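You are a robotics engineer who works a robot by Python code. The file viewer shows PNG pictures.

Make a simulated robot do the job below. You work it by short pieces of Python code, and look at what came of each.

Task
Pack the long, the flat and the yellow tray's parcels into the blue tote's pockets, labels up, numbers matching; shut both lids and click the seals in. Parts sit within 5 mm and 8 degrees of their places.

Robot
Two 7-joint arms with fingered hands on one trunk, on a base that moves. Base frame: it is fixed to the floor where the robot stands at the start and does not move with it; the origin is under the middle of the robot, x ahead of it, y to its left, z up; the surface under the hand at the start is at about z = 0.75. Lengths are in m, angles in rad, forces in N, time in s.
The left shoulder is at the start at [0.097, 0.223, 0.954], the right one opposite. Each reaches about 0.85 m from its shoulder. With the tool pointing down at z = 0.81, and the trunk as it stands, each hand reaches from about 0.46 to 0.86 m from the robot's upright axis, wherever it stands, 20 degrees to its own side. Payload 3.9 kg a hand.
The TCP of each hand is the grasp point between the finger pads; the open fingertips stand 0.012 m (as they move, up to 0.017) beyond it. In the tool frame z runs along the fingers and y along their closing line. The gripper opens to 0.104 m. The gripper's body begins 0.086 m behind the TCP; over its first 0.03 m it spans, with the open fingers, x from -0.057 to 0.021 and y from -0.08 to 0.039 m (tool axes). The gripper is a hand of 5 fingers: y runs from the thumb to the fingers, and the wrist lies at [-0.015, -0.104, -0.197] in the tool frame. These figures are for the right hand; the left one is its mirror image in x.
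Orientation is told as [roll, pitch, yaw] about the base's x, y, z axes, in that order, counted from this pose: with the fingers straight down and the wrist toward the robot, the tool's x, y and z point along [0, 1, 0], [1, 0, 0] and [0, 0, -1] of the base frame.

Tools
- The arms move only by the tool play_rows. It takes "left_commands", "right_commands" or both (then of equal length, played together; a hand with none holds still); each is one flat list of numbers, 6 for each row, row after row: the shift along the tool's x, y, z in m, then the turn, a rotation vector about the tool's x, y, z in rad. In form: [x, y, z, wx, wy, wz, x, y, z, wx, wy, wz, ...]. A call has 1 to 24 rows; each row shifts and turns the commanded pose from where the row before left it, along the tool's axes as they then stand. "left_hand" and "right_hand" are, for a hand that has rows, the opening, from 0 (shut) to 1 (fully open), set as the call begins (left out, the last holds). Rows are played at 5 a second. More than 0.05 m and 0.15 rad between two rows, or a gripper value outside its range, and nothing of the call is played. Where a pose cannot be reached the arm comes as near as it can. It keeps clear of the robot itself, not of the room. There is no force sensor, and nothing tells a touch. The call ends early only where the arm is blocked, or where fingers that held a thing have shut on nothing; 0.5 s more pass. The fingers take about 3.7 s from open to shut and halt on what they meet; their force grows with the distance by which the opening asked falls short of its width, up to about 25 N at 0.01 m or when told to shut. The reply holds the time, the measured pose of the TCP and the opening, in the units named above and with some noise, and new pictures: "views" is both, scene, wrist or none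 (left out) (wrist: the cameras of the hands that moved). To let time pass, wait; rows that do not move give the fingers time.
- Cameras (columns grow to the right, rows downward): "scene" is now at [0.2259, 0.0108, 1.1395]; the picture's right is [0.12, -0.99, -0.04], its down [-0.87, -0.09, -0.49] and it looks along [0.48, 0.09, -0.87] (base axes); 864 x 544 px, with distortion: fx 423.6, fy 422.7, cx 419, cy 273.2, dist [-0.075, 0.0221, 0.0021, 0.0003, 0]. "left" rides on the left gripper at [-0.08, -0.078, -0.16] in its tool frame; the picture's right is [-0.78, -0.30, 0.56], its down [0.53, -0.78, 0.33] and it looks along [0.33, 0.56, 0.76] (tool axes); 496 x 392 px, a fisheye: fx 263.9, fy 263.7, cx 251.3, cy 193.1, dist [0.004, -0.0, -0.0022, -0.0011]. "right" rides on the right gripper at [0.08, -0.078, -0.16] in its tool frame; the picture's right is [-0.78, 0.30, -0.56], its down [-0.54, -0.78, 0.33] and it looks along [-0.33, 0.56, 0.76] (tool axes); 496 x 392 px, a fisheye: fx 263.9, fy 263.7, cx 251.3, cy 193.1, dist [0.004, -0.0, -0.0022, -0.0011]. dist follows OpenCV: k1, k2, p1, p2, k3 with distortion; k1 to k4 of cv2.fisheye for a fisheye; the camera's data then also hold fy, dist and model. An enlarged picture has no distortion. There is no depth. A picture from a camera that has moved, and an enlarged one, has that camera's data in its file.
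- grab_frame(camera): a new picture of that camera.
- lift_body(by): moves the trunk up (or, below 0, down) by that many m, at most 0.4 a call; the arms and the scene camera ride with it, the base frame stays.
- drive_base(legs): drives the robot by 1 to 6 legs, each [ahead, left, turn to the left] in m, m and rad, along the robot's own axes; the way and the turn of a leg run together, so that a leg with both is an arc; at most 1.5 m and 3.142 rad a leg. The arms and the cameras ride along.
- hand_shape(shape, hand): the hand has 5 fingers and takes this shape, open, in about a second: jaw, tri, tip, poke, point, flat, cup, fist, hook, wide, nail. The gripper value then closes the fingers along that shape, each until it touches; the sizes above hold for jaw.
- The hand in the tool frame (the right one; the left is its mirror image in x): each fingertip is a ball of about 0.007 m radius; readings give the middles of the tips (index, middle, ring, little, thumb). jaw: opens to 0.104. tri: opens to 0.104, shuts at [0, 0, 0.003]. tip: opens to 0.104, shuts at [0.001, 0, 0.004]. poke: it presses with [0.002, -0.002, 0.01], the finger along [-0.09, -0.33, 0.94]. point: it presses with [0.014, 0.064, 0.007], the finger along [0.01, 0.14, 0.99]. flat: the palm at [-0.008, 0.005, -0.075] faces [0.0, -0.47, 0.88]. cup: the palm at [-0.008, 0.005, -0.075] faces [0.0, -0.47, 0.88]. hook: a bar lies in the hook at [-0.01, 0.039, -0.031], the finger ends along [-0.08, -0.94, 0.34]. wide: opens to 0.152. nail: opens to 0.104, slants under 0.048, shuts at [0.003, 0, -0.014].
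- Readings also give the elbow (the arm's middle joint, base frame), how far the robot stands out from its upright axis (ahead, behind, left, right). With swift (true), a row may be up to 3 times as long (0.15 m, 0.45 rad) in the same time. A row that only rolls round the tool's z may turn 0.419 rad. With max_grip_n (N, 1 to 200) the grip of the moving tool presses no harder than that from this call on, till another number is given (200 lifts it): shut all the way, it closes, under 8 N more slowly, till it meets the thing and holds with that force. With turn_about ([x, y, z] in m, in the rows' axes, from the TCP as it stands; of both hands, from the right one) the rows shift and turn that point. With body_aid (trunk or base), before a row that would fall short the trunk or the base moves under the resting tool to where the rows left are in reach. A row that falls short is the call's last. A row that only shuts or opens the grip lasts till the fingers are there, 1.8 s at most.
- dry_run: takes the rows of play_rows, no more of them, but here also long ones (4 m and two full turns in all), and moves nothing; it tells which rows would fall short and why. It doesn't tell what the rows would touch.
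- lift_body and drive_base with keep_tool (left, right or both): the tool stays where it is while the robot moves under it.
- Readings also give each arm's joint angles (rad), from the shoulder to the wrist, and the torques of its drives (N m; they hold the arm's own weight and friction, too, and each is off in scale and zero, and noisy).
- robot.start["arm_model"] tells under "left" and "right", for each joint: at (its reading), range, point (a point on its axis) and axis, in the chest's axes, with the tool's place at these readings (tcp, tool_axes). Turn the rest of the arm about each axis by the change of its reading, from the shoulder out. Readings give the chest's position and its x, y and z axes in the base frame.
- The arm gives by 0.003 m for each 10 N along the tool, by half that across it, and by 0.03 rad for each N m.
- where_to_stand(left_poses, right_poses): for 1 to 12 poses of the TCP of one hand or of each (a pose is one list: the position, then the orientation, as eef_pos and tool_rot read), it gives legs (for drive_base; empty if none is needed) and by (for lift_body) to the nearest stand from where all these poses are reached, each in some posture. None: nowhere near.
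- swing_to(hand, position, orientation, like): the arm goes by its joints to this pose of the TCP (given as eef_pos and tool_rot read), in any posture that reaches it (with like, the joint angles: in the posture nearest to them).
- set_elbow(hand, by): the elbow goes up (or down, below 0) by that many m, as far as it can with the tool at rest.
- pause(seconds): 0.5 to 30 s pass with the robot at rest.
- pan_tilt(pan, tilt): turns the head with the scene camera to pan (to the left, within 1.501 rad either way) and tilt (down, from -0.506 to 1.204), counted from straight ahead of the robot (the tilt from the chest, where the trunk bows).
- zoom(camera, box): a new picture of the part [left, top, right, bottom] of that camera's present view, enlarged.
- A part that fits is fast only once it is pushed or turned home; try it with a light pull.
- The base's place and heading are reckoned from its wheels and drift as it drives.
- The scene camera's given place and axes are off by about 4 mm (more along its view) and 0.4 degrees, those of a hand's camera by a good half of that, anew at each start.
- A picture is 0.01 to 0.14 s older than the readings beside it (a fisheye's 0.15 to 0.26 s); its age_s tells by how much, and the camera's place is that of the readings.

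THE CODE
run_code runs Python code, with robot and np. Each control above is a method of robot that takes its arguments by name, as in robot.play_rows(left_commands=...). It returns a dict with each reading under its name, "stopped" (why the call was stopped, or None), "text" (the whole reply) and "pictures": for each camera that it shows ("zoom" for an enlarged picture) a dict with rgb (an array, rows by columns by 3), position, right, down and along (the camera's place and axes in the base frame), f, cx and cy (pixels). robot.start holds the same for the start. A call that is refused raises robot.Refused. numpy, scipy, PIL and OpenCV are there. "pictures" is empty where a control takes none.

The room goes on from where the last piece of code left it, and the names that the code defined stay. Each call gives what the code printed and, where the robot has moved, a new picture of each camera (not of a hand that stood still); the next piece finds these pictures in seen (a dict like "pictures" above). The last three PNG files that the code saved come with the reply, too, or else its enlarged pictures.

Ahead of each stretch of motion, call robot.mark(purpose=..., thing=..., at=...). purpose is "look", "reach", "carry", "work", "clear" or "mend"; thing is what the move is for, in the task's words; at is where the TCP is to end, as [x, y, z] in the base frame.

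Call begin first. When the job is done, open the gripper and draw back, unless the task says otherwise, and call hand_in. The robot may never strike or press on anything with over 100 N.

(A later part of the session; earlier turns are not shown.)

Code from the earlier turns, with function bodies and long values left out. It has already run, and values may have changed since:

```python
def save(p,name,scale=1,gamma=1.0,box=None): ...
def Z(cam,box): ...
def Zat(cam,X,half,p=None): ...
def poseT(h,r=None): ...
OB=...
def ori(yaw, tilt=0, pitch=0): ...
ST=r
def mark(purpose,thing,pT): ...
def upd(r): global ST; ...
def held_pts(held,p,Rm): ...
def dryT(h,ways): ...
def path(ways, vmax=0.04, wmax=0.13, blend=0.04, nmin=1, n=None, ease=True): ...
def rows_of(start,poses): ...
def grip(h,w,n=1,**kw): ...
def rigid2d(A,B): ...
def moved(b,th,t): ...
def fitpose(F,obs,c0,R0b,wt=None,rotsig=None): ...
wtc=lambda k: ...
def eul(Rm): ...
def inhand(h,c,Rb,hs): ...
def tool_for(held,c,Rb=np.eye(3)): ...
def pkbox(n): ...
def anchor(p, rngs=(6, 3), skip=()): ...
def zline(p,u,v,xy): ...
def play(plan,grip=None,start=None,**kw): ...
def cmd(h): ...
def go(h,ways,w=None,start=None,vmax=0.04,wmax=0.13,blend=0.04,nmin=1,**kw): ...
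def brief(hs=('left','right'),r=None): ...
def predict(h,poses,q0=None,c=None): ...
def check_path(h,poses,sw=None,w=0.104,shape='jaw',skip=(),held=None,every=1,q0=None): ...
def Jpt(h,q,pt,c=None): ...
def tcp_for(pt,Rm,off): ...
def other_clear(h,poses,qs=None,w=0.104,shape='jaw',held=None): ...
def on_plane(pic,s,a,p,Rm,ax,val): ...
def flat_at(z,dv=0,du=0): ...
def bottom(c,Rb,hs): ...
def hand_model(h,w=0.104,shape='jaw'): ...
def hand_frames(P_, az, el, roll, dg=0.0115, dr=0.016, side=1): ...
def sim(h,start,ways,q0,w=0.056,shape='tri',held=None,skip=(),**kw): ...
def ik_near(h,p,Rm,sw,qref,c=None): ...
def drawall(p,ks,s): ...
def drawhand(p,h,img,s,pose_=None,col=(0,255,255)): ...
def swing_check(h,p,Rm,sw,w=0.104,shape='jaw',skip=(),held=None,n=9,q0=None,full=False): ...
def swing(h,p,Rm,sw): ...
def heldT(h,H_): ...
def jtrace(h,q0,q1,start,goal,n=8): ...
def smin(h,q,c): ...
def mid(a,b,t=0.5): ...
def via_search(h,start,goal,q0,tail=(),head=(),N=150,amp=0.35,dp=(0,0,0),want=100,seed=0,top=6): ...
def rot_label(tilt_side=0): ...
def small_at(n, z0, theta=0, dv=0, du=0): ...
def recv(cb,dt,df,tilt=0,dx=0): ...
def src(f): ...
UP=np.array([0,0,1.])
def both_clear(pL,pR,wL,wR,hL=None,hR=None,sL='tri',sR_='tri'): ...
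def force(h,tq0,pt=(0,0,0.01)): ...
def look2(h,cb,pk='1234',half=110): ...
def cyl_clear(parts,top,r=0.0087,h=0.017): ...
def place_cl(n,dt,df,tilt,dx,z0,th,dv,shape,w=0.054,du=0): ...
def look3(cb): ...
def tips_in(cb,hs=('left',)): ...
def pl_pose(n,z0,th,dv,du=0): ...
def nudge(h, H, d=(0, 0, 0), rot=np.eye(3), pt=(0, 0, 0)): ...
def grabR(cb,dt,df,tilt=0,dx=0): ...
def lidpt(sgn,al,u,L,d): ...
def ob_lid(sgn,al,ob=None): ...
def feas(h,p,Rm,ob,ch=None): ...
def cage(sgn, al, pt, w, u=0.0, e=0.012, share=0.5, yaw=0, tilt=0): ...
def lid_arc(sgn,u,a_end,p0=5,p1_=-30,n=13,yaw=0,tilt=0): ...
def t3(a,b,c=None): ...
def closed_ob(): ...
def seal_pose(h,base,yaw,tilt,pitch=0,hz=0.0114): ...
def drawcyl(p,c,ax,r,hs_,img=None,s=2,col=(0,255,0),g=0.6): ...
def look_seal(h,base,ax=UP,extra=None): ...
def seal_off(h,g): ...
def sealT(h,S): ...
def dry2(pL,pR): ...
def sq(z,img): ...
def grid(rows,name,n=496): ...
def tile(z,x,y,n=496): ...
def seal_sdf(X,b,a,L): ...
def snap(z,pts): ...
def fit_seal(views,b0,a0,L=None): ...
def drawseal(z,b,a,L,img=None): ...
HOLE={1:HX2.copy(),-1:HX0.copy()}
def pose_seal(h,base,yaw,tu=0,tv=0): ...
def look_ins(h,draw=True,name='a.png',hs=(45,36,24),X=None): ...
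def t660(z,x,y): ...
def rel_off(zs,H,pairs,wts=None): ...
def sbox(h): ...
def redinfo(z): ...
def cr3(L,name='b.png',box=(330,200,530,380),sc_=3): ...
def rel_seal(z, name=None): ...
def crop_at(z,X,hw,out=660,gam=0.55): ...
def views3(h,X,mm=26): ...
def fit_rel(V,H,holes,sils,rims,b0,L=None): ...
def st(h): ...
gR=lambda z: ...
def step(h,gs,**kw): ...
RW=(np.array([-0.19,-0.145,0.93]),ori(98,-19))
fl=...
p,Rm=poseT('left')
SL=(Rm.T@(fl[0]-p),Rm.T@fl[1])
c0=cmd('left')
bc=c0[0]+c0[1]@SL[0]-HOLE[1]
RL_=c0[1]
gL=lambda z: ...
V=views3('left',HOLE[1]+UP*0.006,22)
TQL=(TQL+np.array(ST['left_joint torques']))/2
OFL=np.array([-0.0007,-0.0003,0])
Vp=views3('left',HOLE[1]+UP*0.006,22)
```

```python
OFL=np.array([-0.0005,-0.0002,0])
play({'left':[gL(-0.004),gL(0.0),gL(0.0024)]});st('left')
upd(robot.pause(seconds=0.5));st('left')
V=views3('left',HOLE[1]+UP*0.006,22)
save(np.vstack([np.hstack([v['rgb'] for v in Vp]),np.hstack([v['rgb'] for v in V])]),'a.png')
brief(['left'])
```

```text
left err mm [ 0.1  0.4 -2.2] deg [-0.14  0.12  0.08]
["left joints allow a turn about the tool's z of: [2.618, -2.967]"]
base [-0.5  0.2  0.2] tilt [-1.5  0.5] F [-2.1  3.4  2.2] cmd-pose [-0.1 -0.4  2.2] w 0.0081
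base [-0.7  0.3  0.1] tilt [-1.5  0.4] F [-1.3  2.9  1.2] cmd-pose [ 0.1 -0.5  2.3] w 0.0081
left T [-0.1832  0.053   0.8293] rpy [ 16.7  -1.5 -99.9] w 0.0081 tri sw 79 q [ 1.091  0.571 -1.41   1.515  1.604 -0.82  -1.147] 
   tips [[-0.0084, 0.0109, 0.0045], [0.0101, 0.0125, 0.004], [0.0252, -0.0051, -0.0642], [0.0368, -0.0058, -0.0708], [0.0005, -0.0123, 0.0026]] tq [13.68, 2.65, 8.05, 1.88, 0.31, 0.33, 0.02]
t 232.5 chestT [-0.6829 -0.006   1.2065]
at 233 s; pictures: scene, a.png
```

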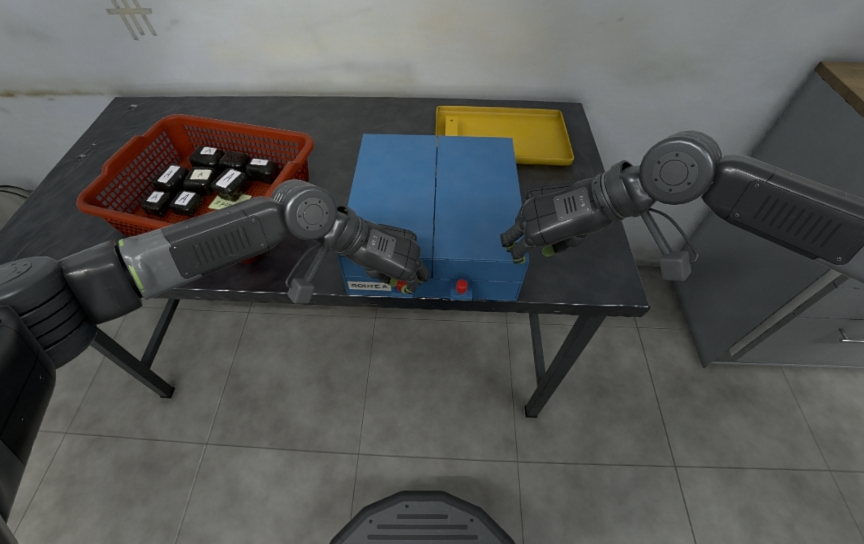

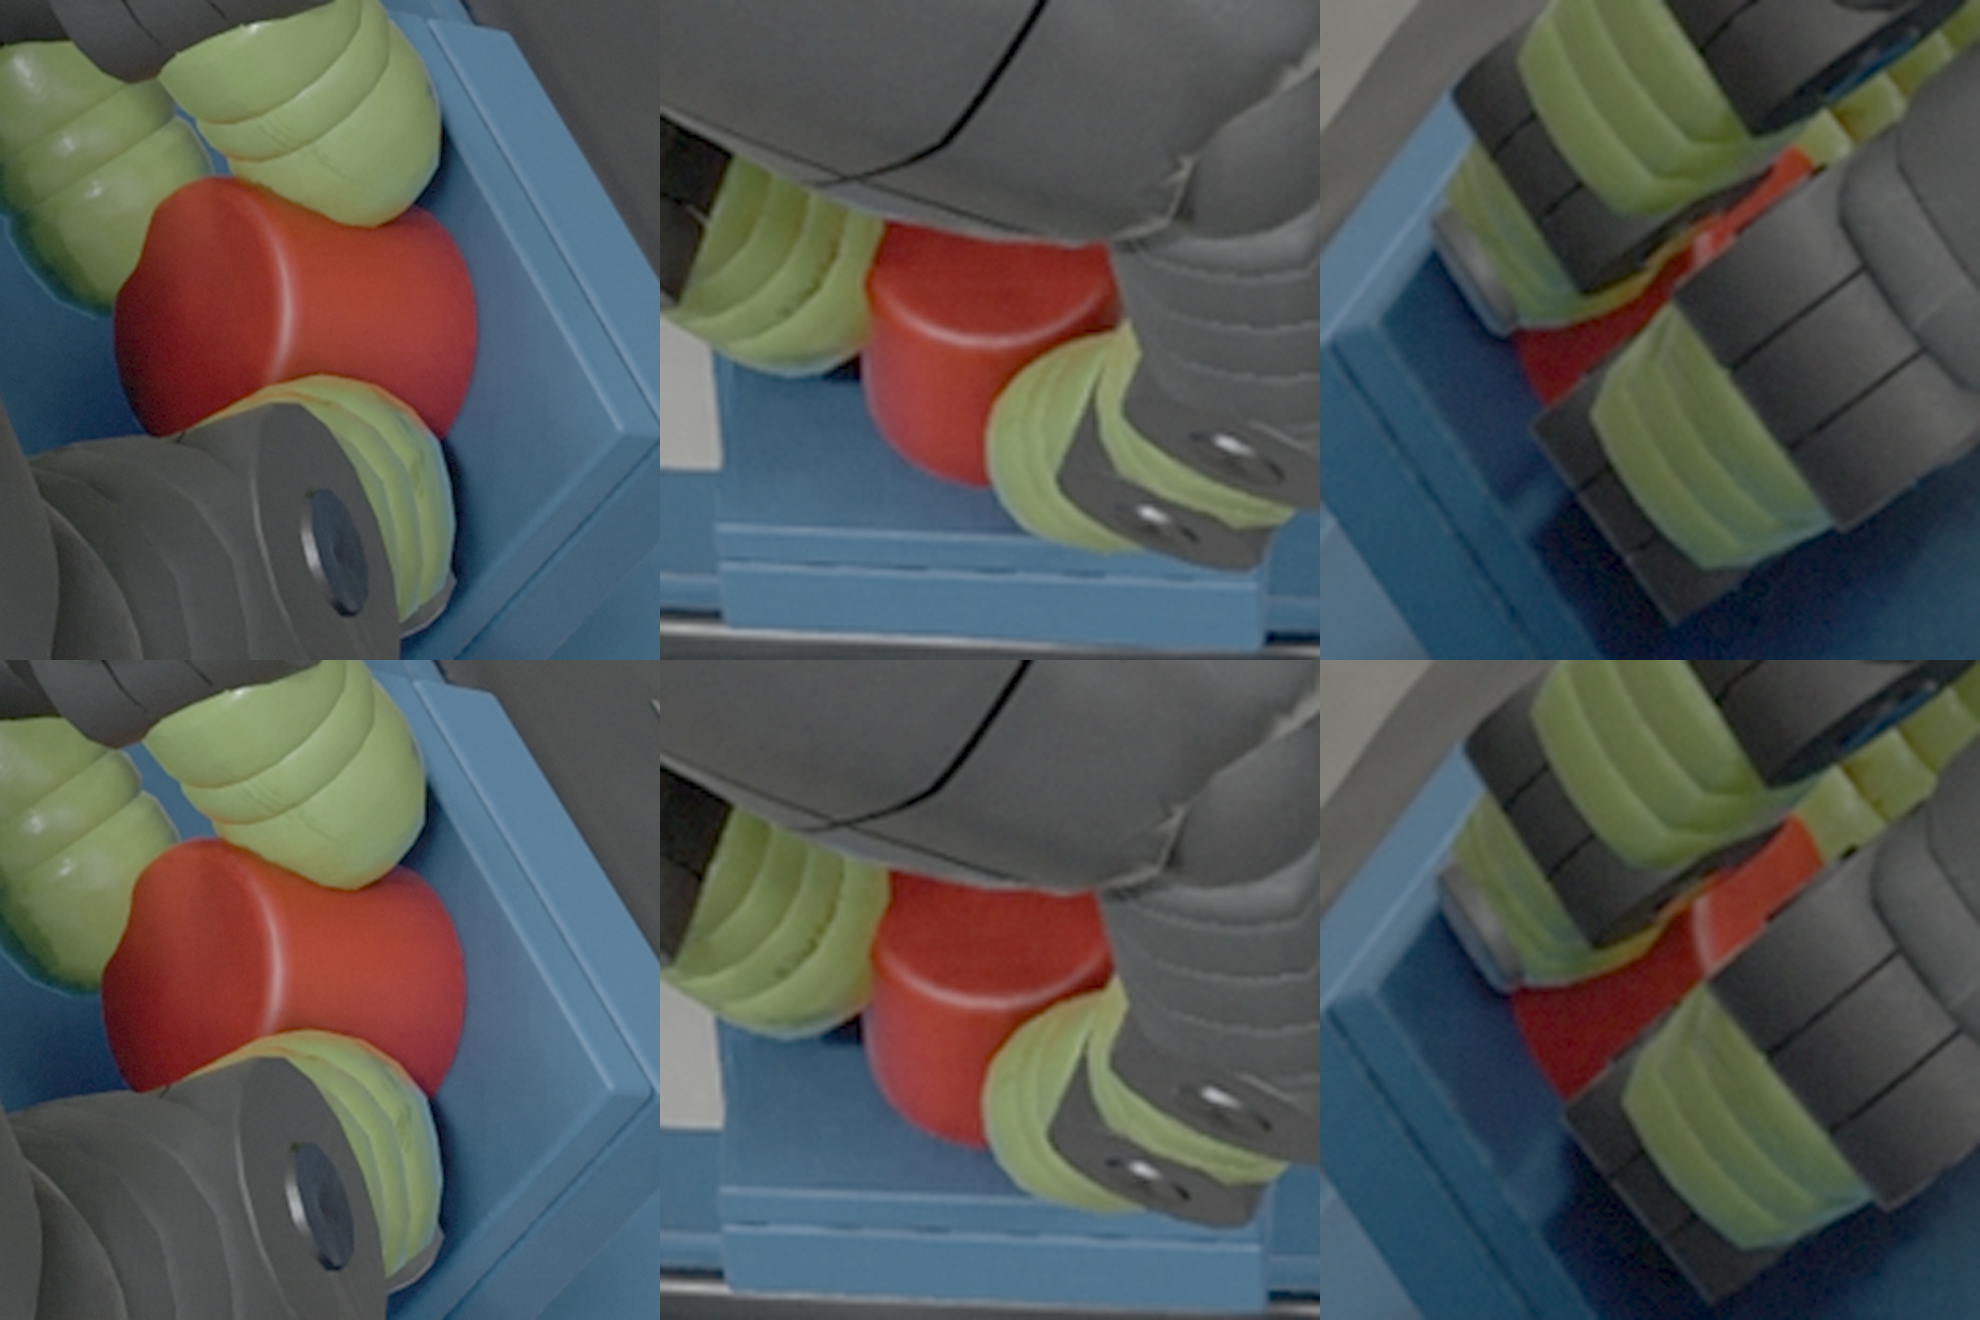

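```python
OFL=np.array([-0.0003,-0.0007,0])
play({'left':[gL(0.0032)]});st('left')
upd(robot.pause(seconds=0.5));st('left')
V=views3('left',HOLE[1]+UP*0.006,22)
save(np.vstack([np.hstack([v['rgb'] for v in Vp]),np.hstack([v['rgb'] for v in V])]),'a.png')
brief(['left'])
```

```text
left err mm [-0.2  1.  -3. ] deg [-0.03  0.1   0.08]
["left joints allow a turn about the tool's z of: [2.618, -2.967]"]
base [-0.6  0.3  0.2] tilt [-1.5  0.4] F [0.1 1.7 1.7] cmd-pose [ 0.2 -1.   3. ] w 0.0081
base [-0.5  0.3  0.4] tilt [-1.4  0.4] F [0.2 1.6 2.6] cmd-pose [ 0.1 -0.9  2.8] w 0.0079
left T [-0.183   0.0529  0.8296] rpy [ 16.6  -1.5 -99.9] w 0.0079 tri sw 79 q [ 1.093  0.569 -1.41   1.513  1.604 -0.822 -1.145] 
   tips [[-0.0084, 0.0109, 0.0045], [0.0101, 0.0125, 0.004], [0.0252, -0.0051, -0.0642], [0.0368, -0.0058, -0.0708], [0.0005, -0.0123, 0.0026]] tq [14.68, 1.94, 9.43, 2.04, 0.3, 0.74, 0.0]
t 233.3 chestT [-0.6829 -0.0058  1.2065]
at 233 s; pictures: scene, a.png
```

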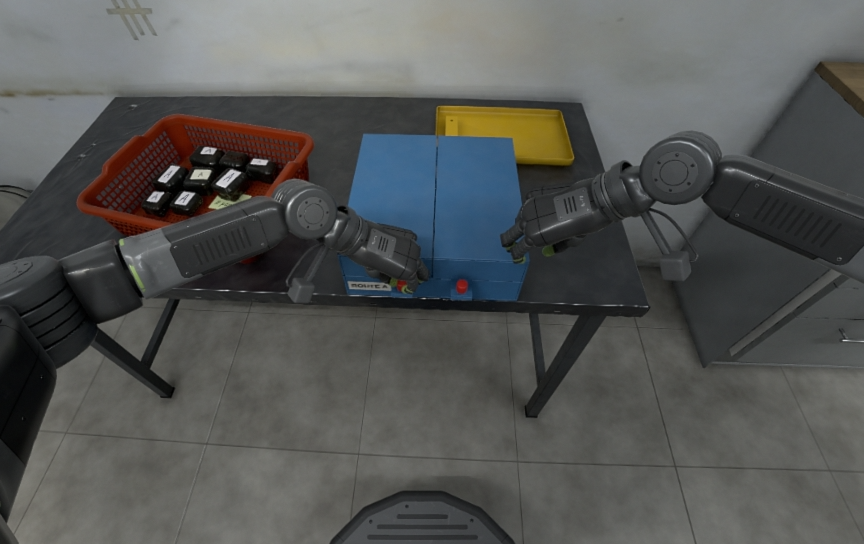

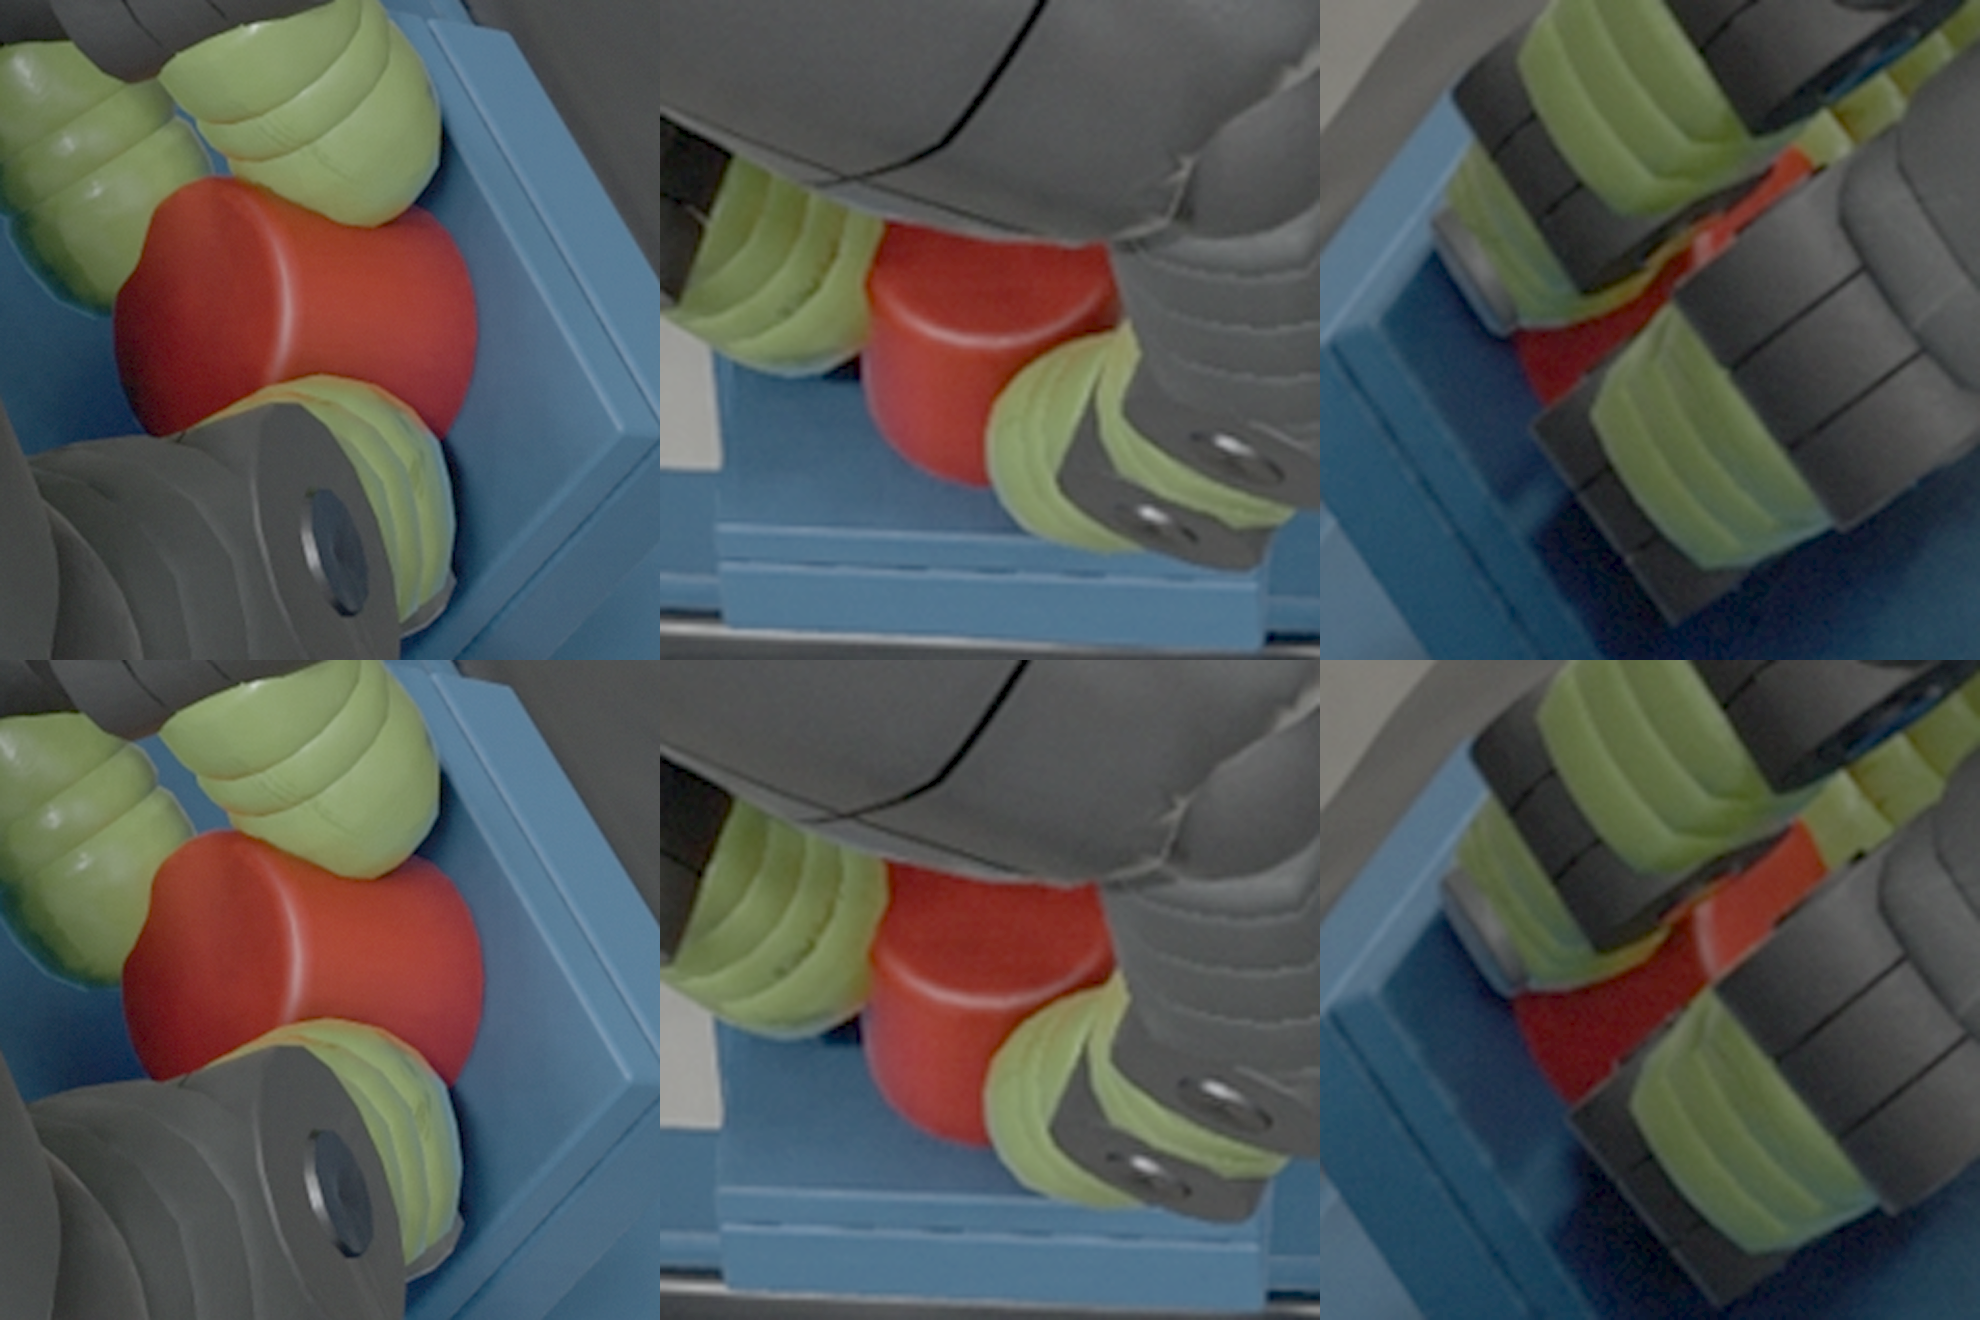

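```python
OFL=np.array([-0.0003,-0.0009,0])
play({'left':[gL(0.0040)]});st('left')
V=views3('left',HOLE[1]+UP*0.006,22)
save(np.vstack([np.hstack([v['rgb'] for v in Vp]),np.hstack([v['rgb'] for v in V])]),'a.png')
brief(['left'])
```

```text
left err mm [-0.1  1.  -3.6] deg [-0.01  0.21  0.07]
["left joints allow a turn about the tool's z of: [2.618, -2.967]"]
base [-0.5  0.1  0.4] tilt [-1.4  0.4] F [-2.8  3.3  5.5] cmd-pose [ 0.1 -1.   3.6] w 0.0078
left T [-0.183   0.0527  0.8296] rpy [ 16.6  -1.5 -99.9] w 0.0078 tri sw 79 q [ 1.093  0.569 -1.41   1.513  1.602 -0.822 -1.143] 
   tips [[-0.0084, 0.0109, 0.0045], [0.0082, 0.0133, 0.0033], [0.0252, -0.0051, -0.0642], [0.0368, -0.0058, -0.0708], [0.0005, -0.0123, 0.0026]] tq [15.14, 2.46, 9.2, 3.12, 0.47, 0.77, 0.04]
t 233.9 chestT [-0.6828 -0.0058  1.2065]
at 234 s; pictures: scene, a.png
```

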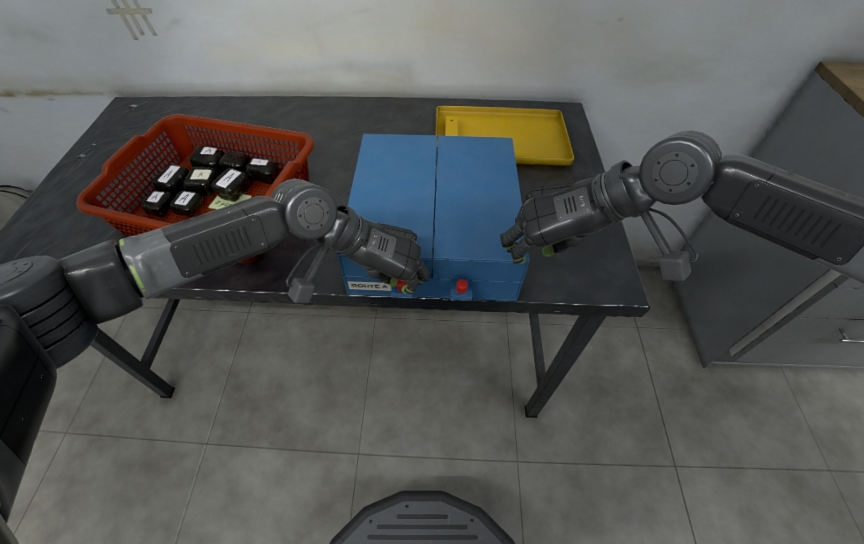

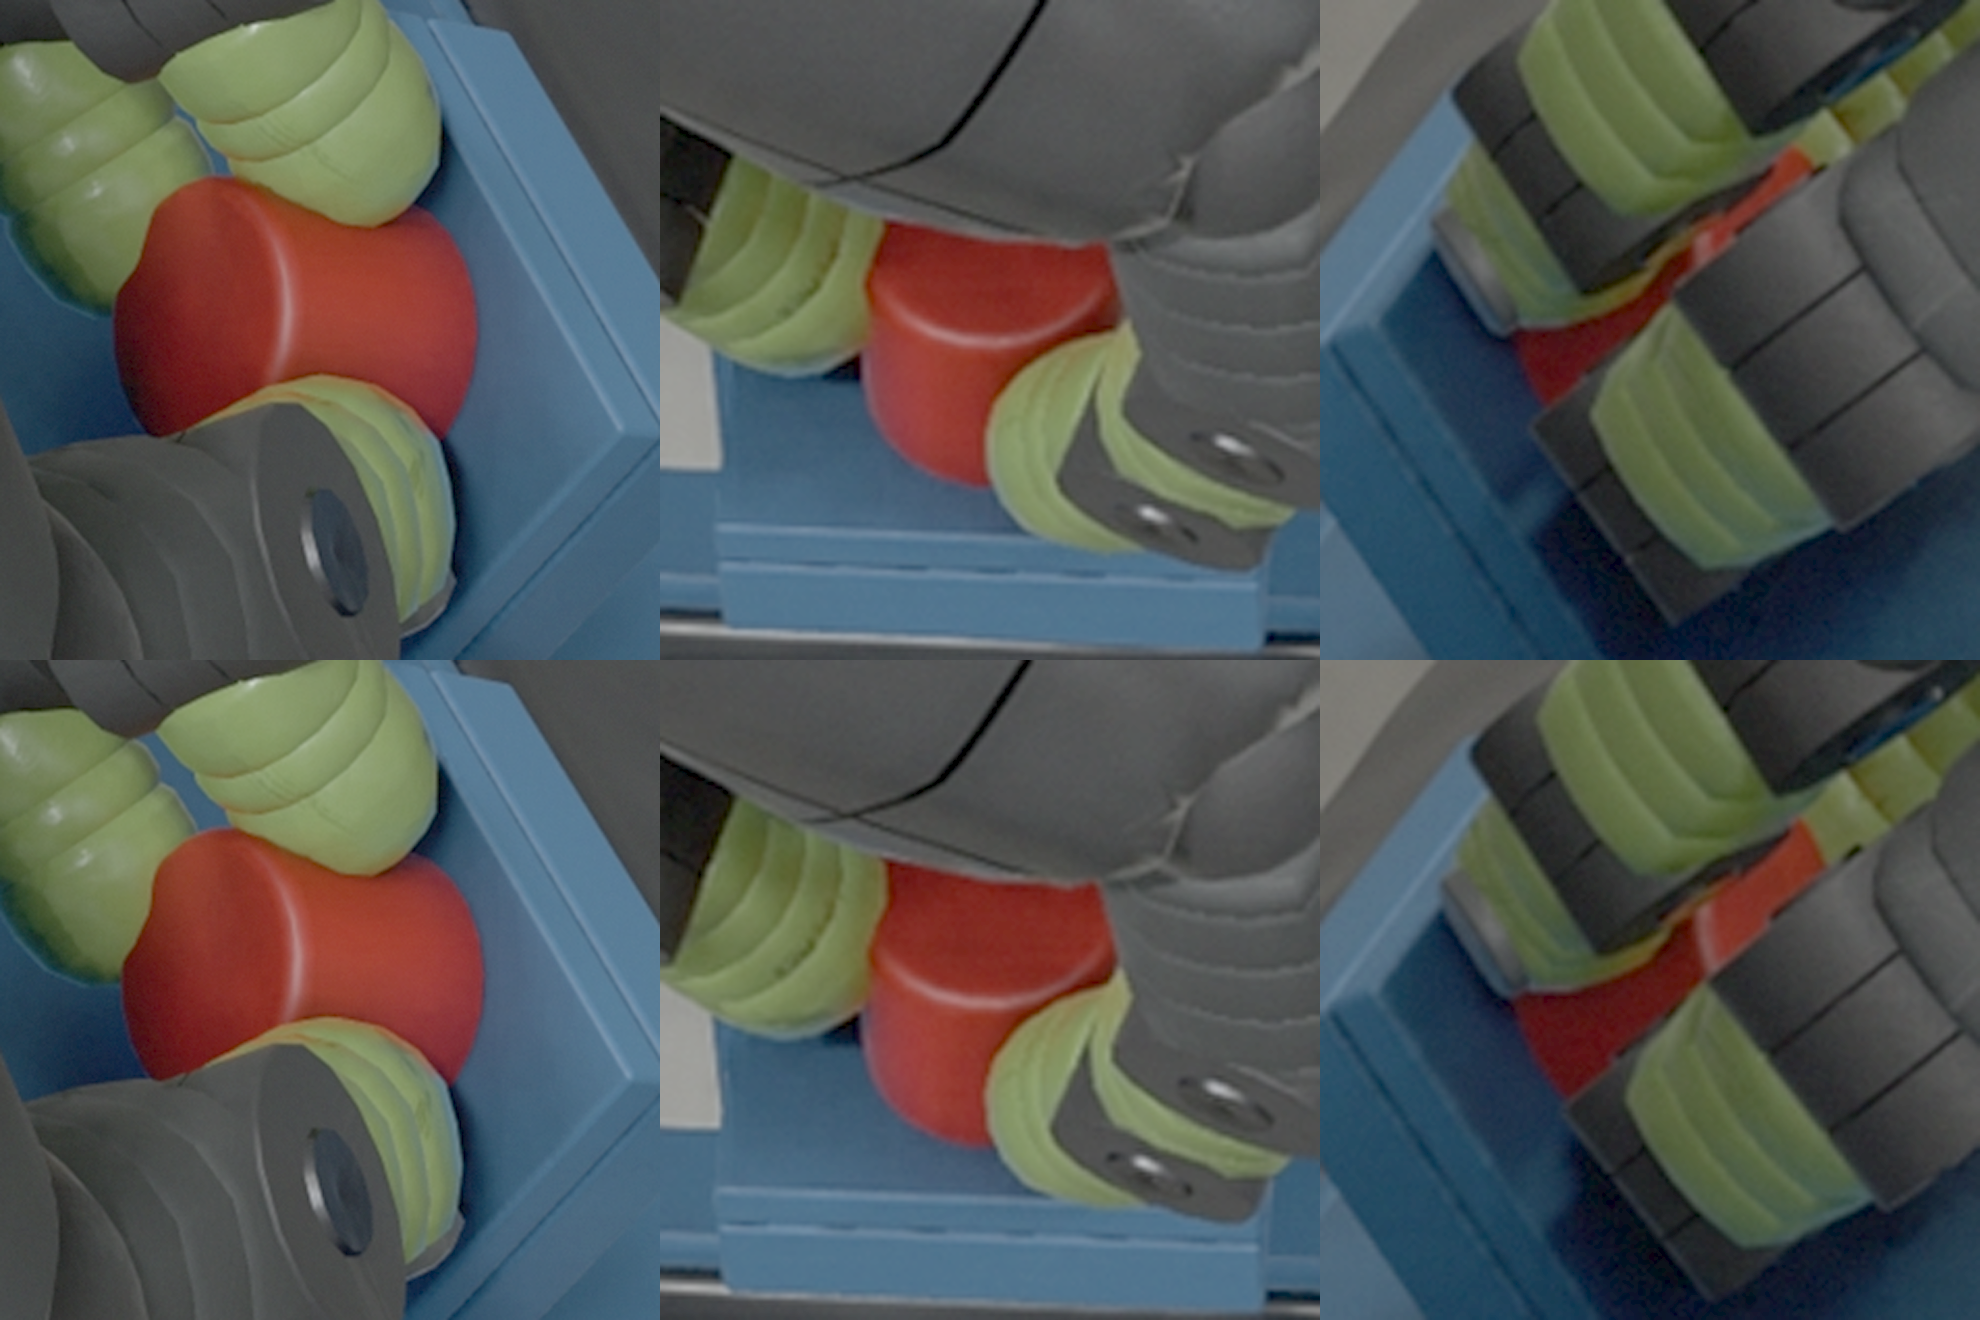

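```python
LW=(np.array([-0.26,0.16,0.95]),ori(-98,19))
mark('clear','left seal',LW[0])
play({'left':[gL(0.0028)]*3},{'left':0.026});st('left')
V=views3('left',HOLE[1]+UP*0.006,22)
save(np.vstack([np.hstack([v['rgb'] for v in Vp]),np.hstack([v['rgb'] for v in V])]),'a.png')
brief(['left'])
OB['sealL']=(HOLE[1]+UP*0.008,np.eye(3),np.array([0.0075,0.0075,0.008]))
cR=cmd('right');cL=cmd('left')
wL=[cL,(cL[0]+np.array([-0.006,0,0.04]),cL[1]),LW]
PL=path(wL,0.03,0.13,0.02);PR=path([cR,(np.array([-0.26,-0.16,0.95]),RW[1])],n=len(PL))
check_path('left',PL,None,0.04,'tri');check_path('right',PR,None,0.08,'tri',every=3)
print(both_clear(PL,PR,0.08,0.08));print(dry2(PL,PR))
```

```text
left err mm [1.2 1.8 0.1] deg [ 0.06 -0.09  0.14]
["left joints allow a turn about the tool's z of: [2.618, -2.967]"]
base [0.9 0.9 2.9] tilt [-1.7  0.3] F [-1.6  0.2  1.3] cmd-pose [-1.2 -1.8 -0.1] w 0.026
left T [-0.1817  0.0535  0.8321] rpy [ 16.8  -1.4 -99.9] w 0.026 tri sw 79 q [ 1.094  0.567 -1.408  1.511  1.602 -0.822 -1.145] 
   tips [[-0.0078, 0.0217, 0.0042], [0.0093, 0.0209, 0.0041], [0.0246, -0.0066, -0.0604], [0.0368, -0.0073, -0.0671], [0.0001, -0.0204, 0.0034]] tq [13.64, 1.05, 8.05, 3.0, 0.44, 0.79, 0.03]
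t 235.0 chestT [-0.6823 -0.0048  1.2055]
0 [-0.185  0.052  0.844] sw 79 j0.97 (0.0125, 'ring', 'lids') (0.1178, 'fore', 'lids')  body 0.255
1 [-0.19   0.055  0.869] sw 79 j0.91 (0.0189, 'thumb', 'lids') (0.1441, 'fore', 'lids')  body 0.257
2 [-0.203  0.073  0.888] sw 80 j0.81 (0.035, 'thumb', 'lids') (0.1683, 'fore', 'lids')  body 0.245
3 [-0.217  0.095  0.903] sw 81 j0.72 (0.0545, 'thumb', 'lids') (0.1854, 'fore', 'basket')  body 0.233
4 [-0.231  0.116  0.918] sw 82 j0.64 (0.0746, 'thumb', 'lids') (0.2005, 'fore', 'basket')  body 0.222
5 [-0.245  0.137  0.933] sw 83 j0.56 (0.0953, 'thumb', 'lids') (0.2181, 'fore', 'basket')  body 0.214
6 [-0.256  0.154  0.945] sw 83 j0.51 (0.1121, 'middle', 'lids') (0.2336, 'fore', 'basket')  body 0.209
7 [-0.26  0.16  0.95] sw 84 j0.49 (0.1181, 'middle', 'lids') (0.2398, 'fore', 'basket')  body 0.207
0 [-0.194 -0.146  0.931] sw 86 j0.68 (0.063, 'middle', 'lids') (0.2268, 'fore', 'lids')  body 0.249
3 [-0.226 -0.153  0.94 ] sw 87 j0.55 (0.0889, 'middle', 'lids') (0.2467, 'fore', 'lids')  body 0.223
6 [-0.257 -0.159  0.949] sw 88 j0.43 (0.1171, 'middle', 'lids') (0.2681, 'fore', 'lids')  body 0.199
7 [-0.26 -0.16  0.95] sw 88 j0.41 (0.1203, 'middle', 'lids') (0.2706, 'fore', 'lids')  body 0.196
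[0.081, 0.074, 0.09, 0.111, 0.133, 0.155, 0.173, 0.18]
every row is in reach
at 235 s; pictures: scene, left, a.png
```

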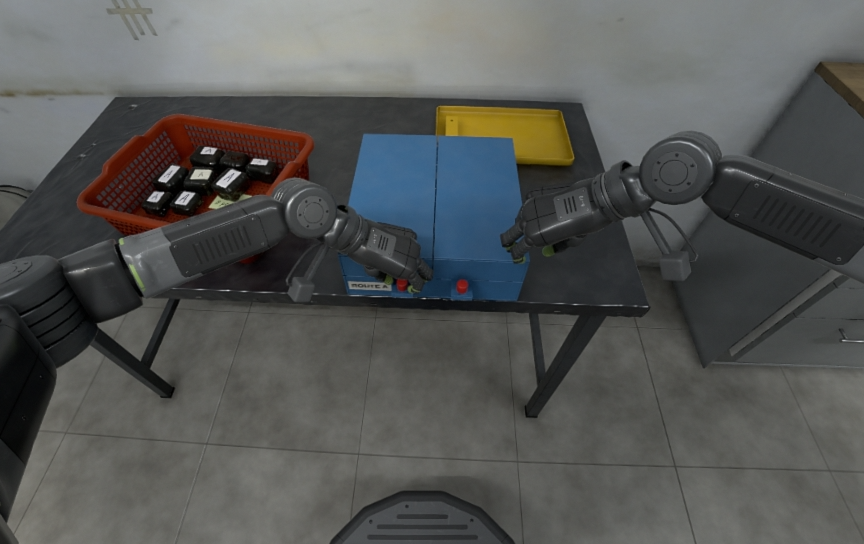

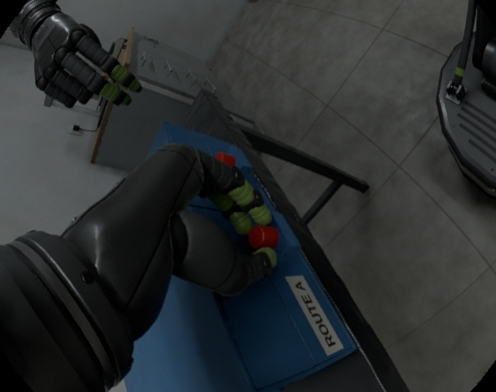

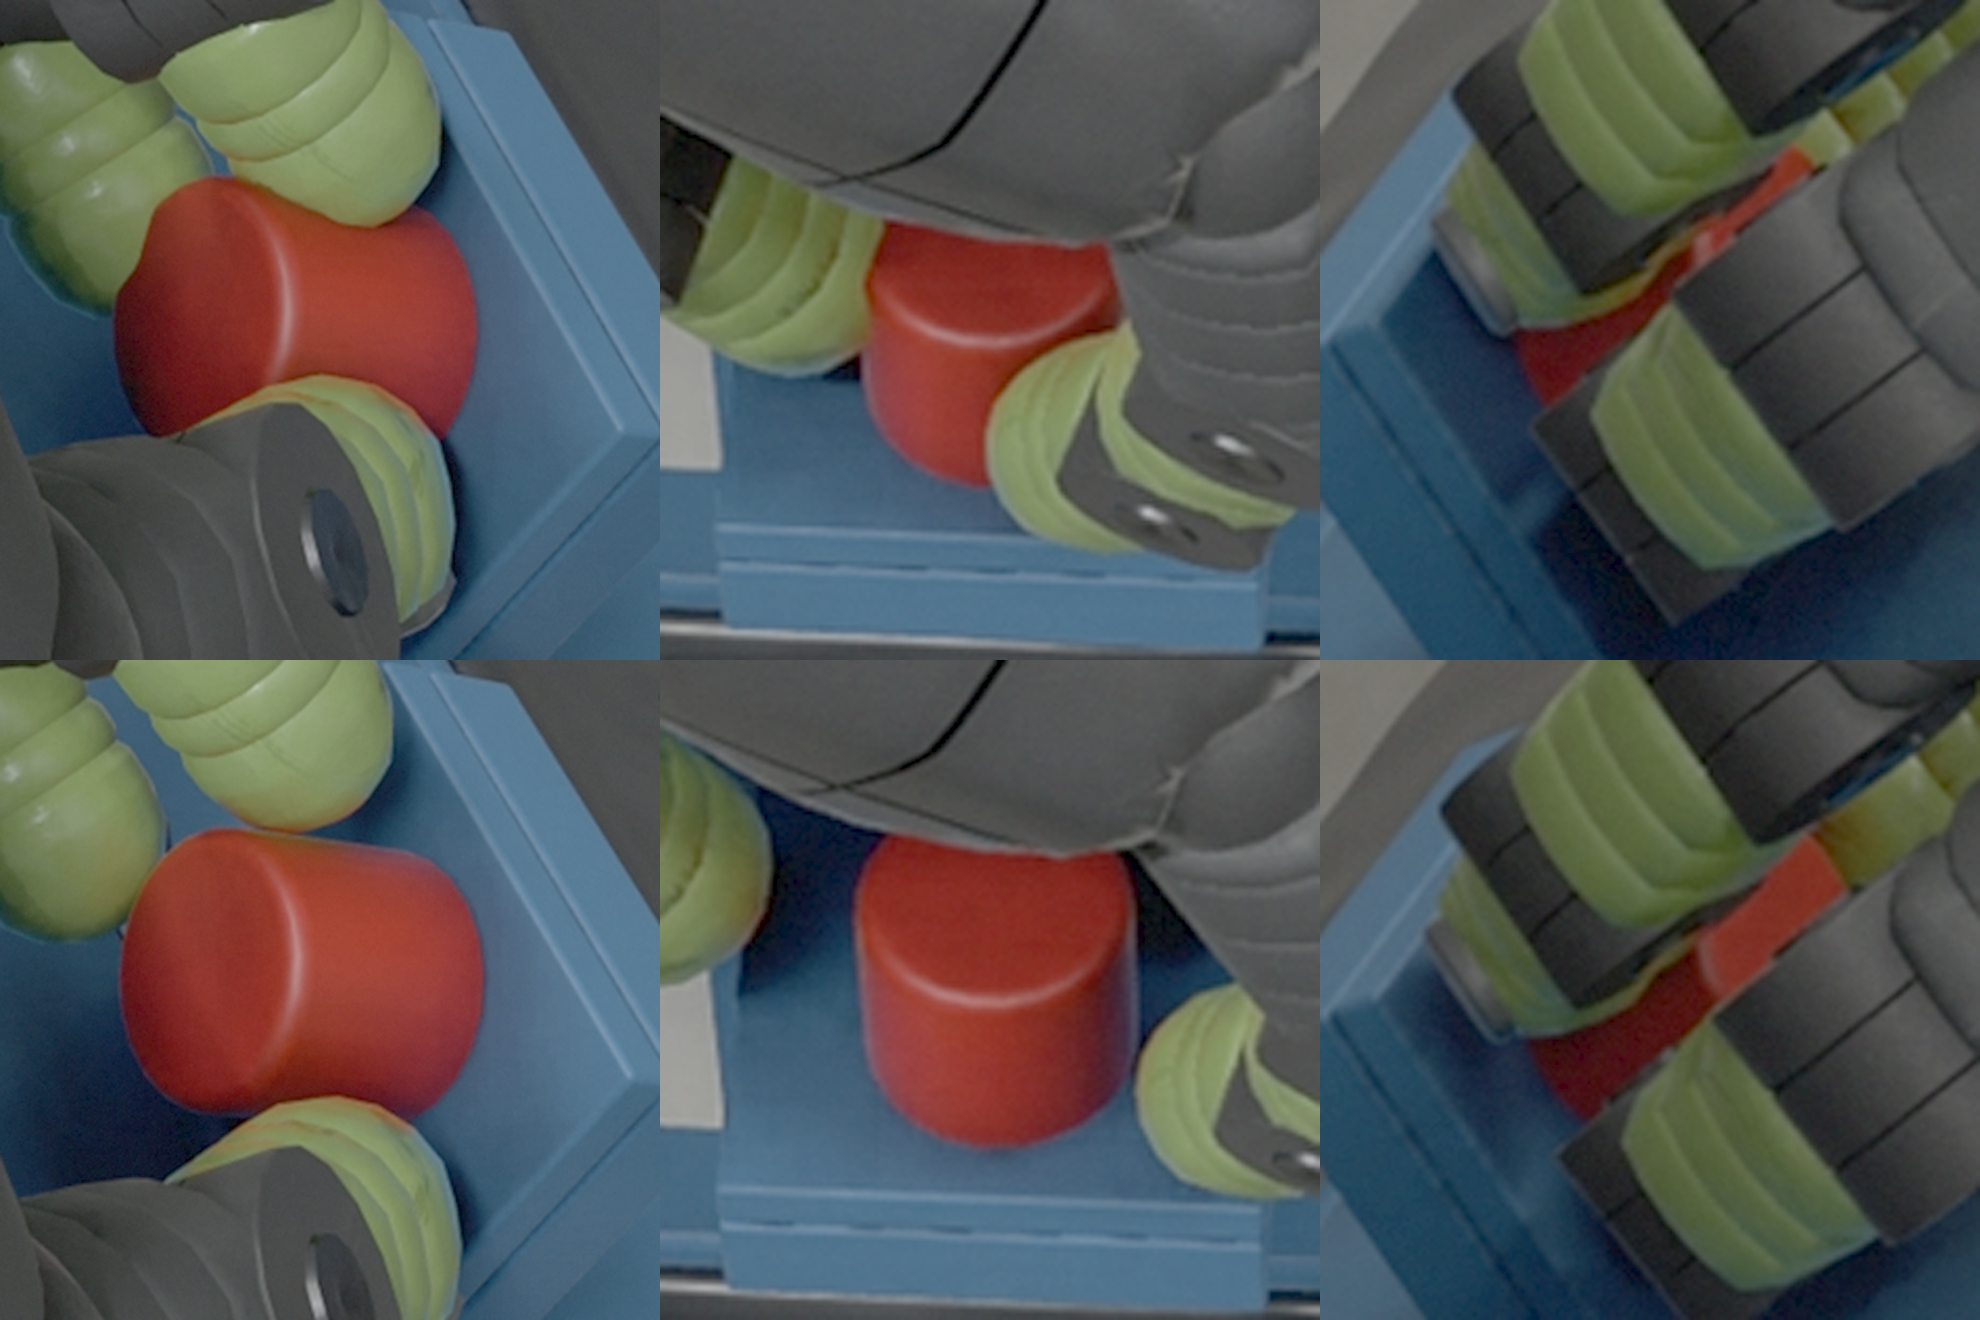

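```python
r=play({'left':PL,'right':PR},{'left':0.08,'right':0.08})
brief(['left','right'])
z=Zat('scene',np.array([-0.17,0,0.82]),110)
save(z,'a.png',scale=2,gamma=0.7)
z2=Z('scene',(60,80,620,330));save(z2,'b.png',scale=2,gamma=0.7)
save(robot.start['pictures']['scene'],'c.png',scale=1.5,gamma=0.7)
```

```text
left err mm [-0.4  0.6  0.1] deg [ 0.13  0.13 -0.25]
right err mm [0.3 0.3 1.4] deg [ 0.14 -0.18 -0.07]
["left joints allow a turn about the tool's z of: [3.491, -2.269]", "right joints allow a turn about the tool's z of: [2.269, -3.491]"]
left T [-0.2604  0.1606  0.9501] rpy [ 18.9   0.1 -98.3] w 0.0801 tri sw 83 q [ 1.206  1.04  -1.309  2.028  1.681 -0.937 -1.011] 
   tips [[-0.0092, 0.0478, 0.0036], [0.0091, 0.0462, 0.0036], [0.0251, -0.0064, -0.0559], [0.0354, -0.0071, -0.0622], [0.0007, -0.0486, 0.003]] tq [10.52, 2.2, 8.12, 0.89, 0.39, 0.82, 0.02]
right T [-0.2597 -0.1597  0.9514] rpy [-19.2  -0.1  97.9] w 0.0802 tri sw 88 q [ 1.264  1.157 -1.398  2.107  1.665 -0.852 -0.942] 
   tips [[0.0085, 0.0461, 0.0032], [-0.009, 0.0469, 0.0035], [-0.0245, -0.0068, -0.0552], [-0.0358, -0.0079, -0.0619], [-0.0004, -0.0488, 0.0031]] tq [10.43, 2.89, 7.2, 1.56, 0.27, 0.83, -0.03]
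t 237.4 chestT [-0.6844 -0.0047  1.2052]
at 237 s; pictures: scene, right, left, a.png, b.png, c.png
```

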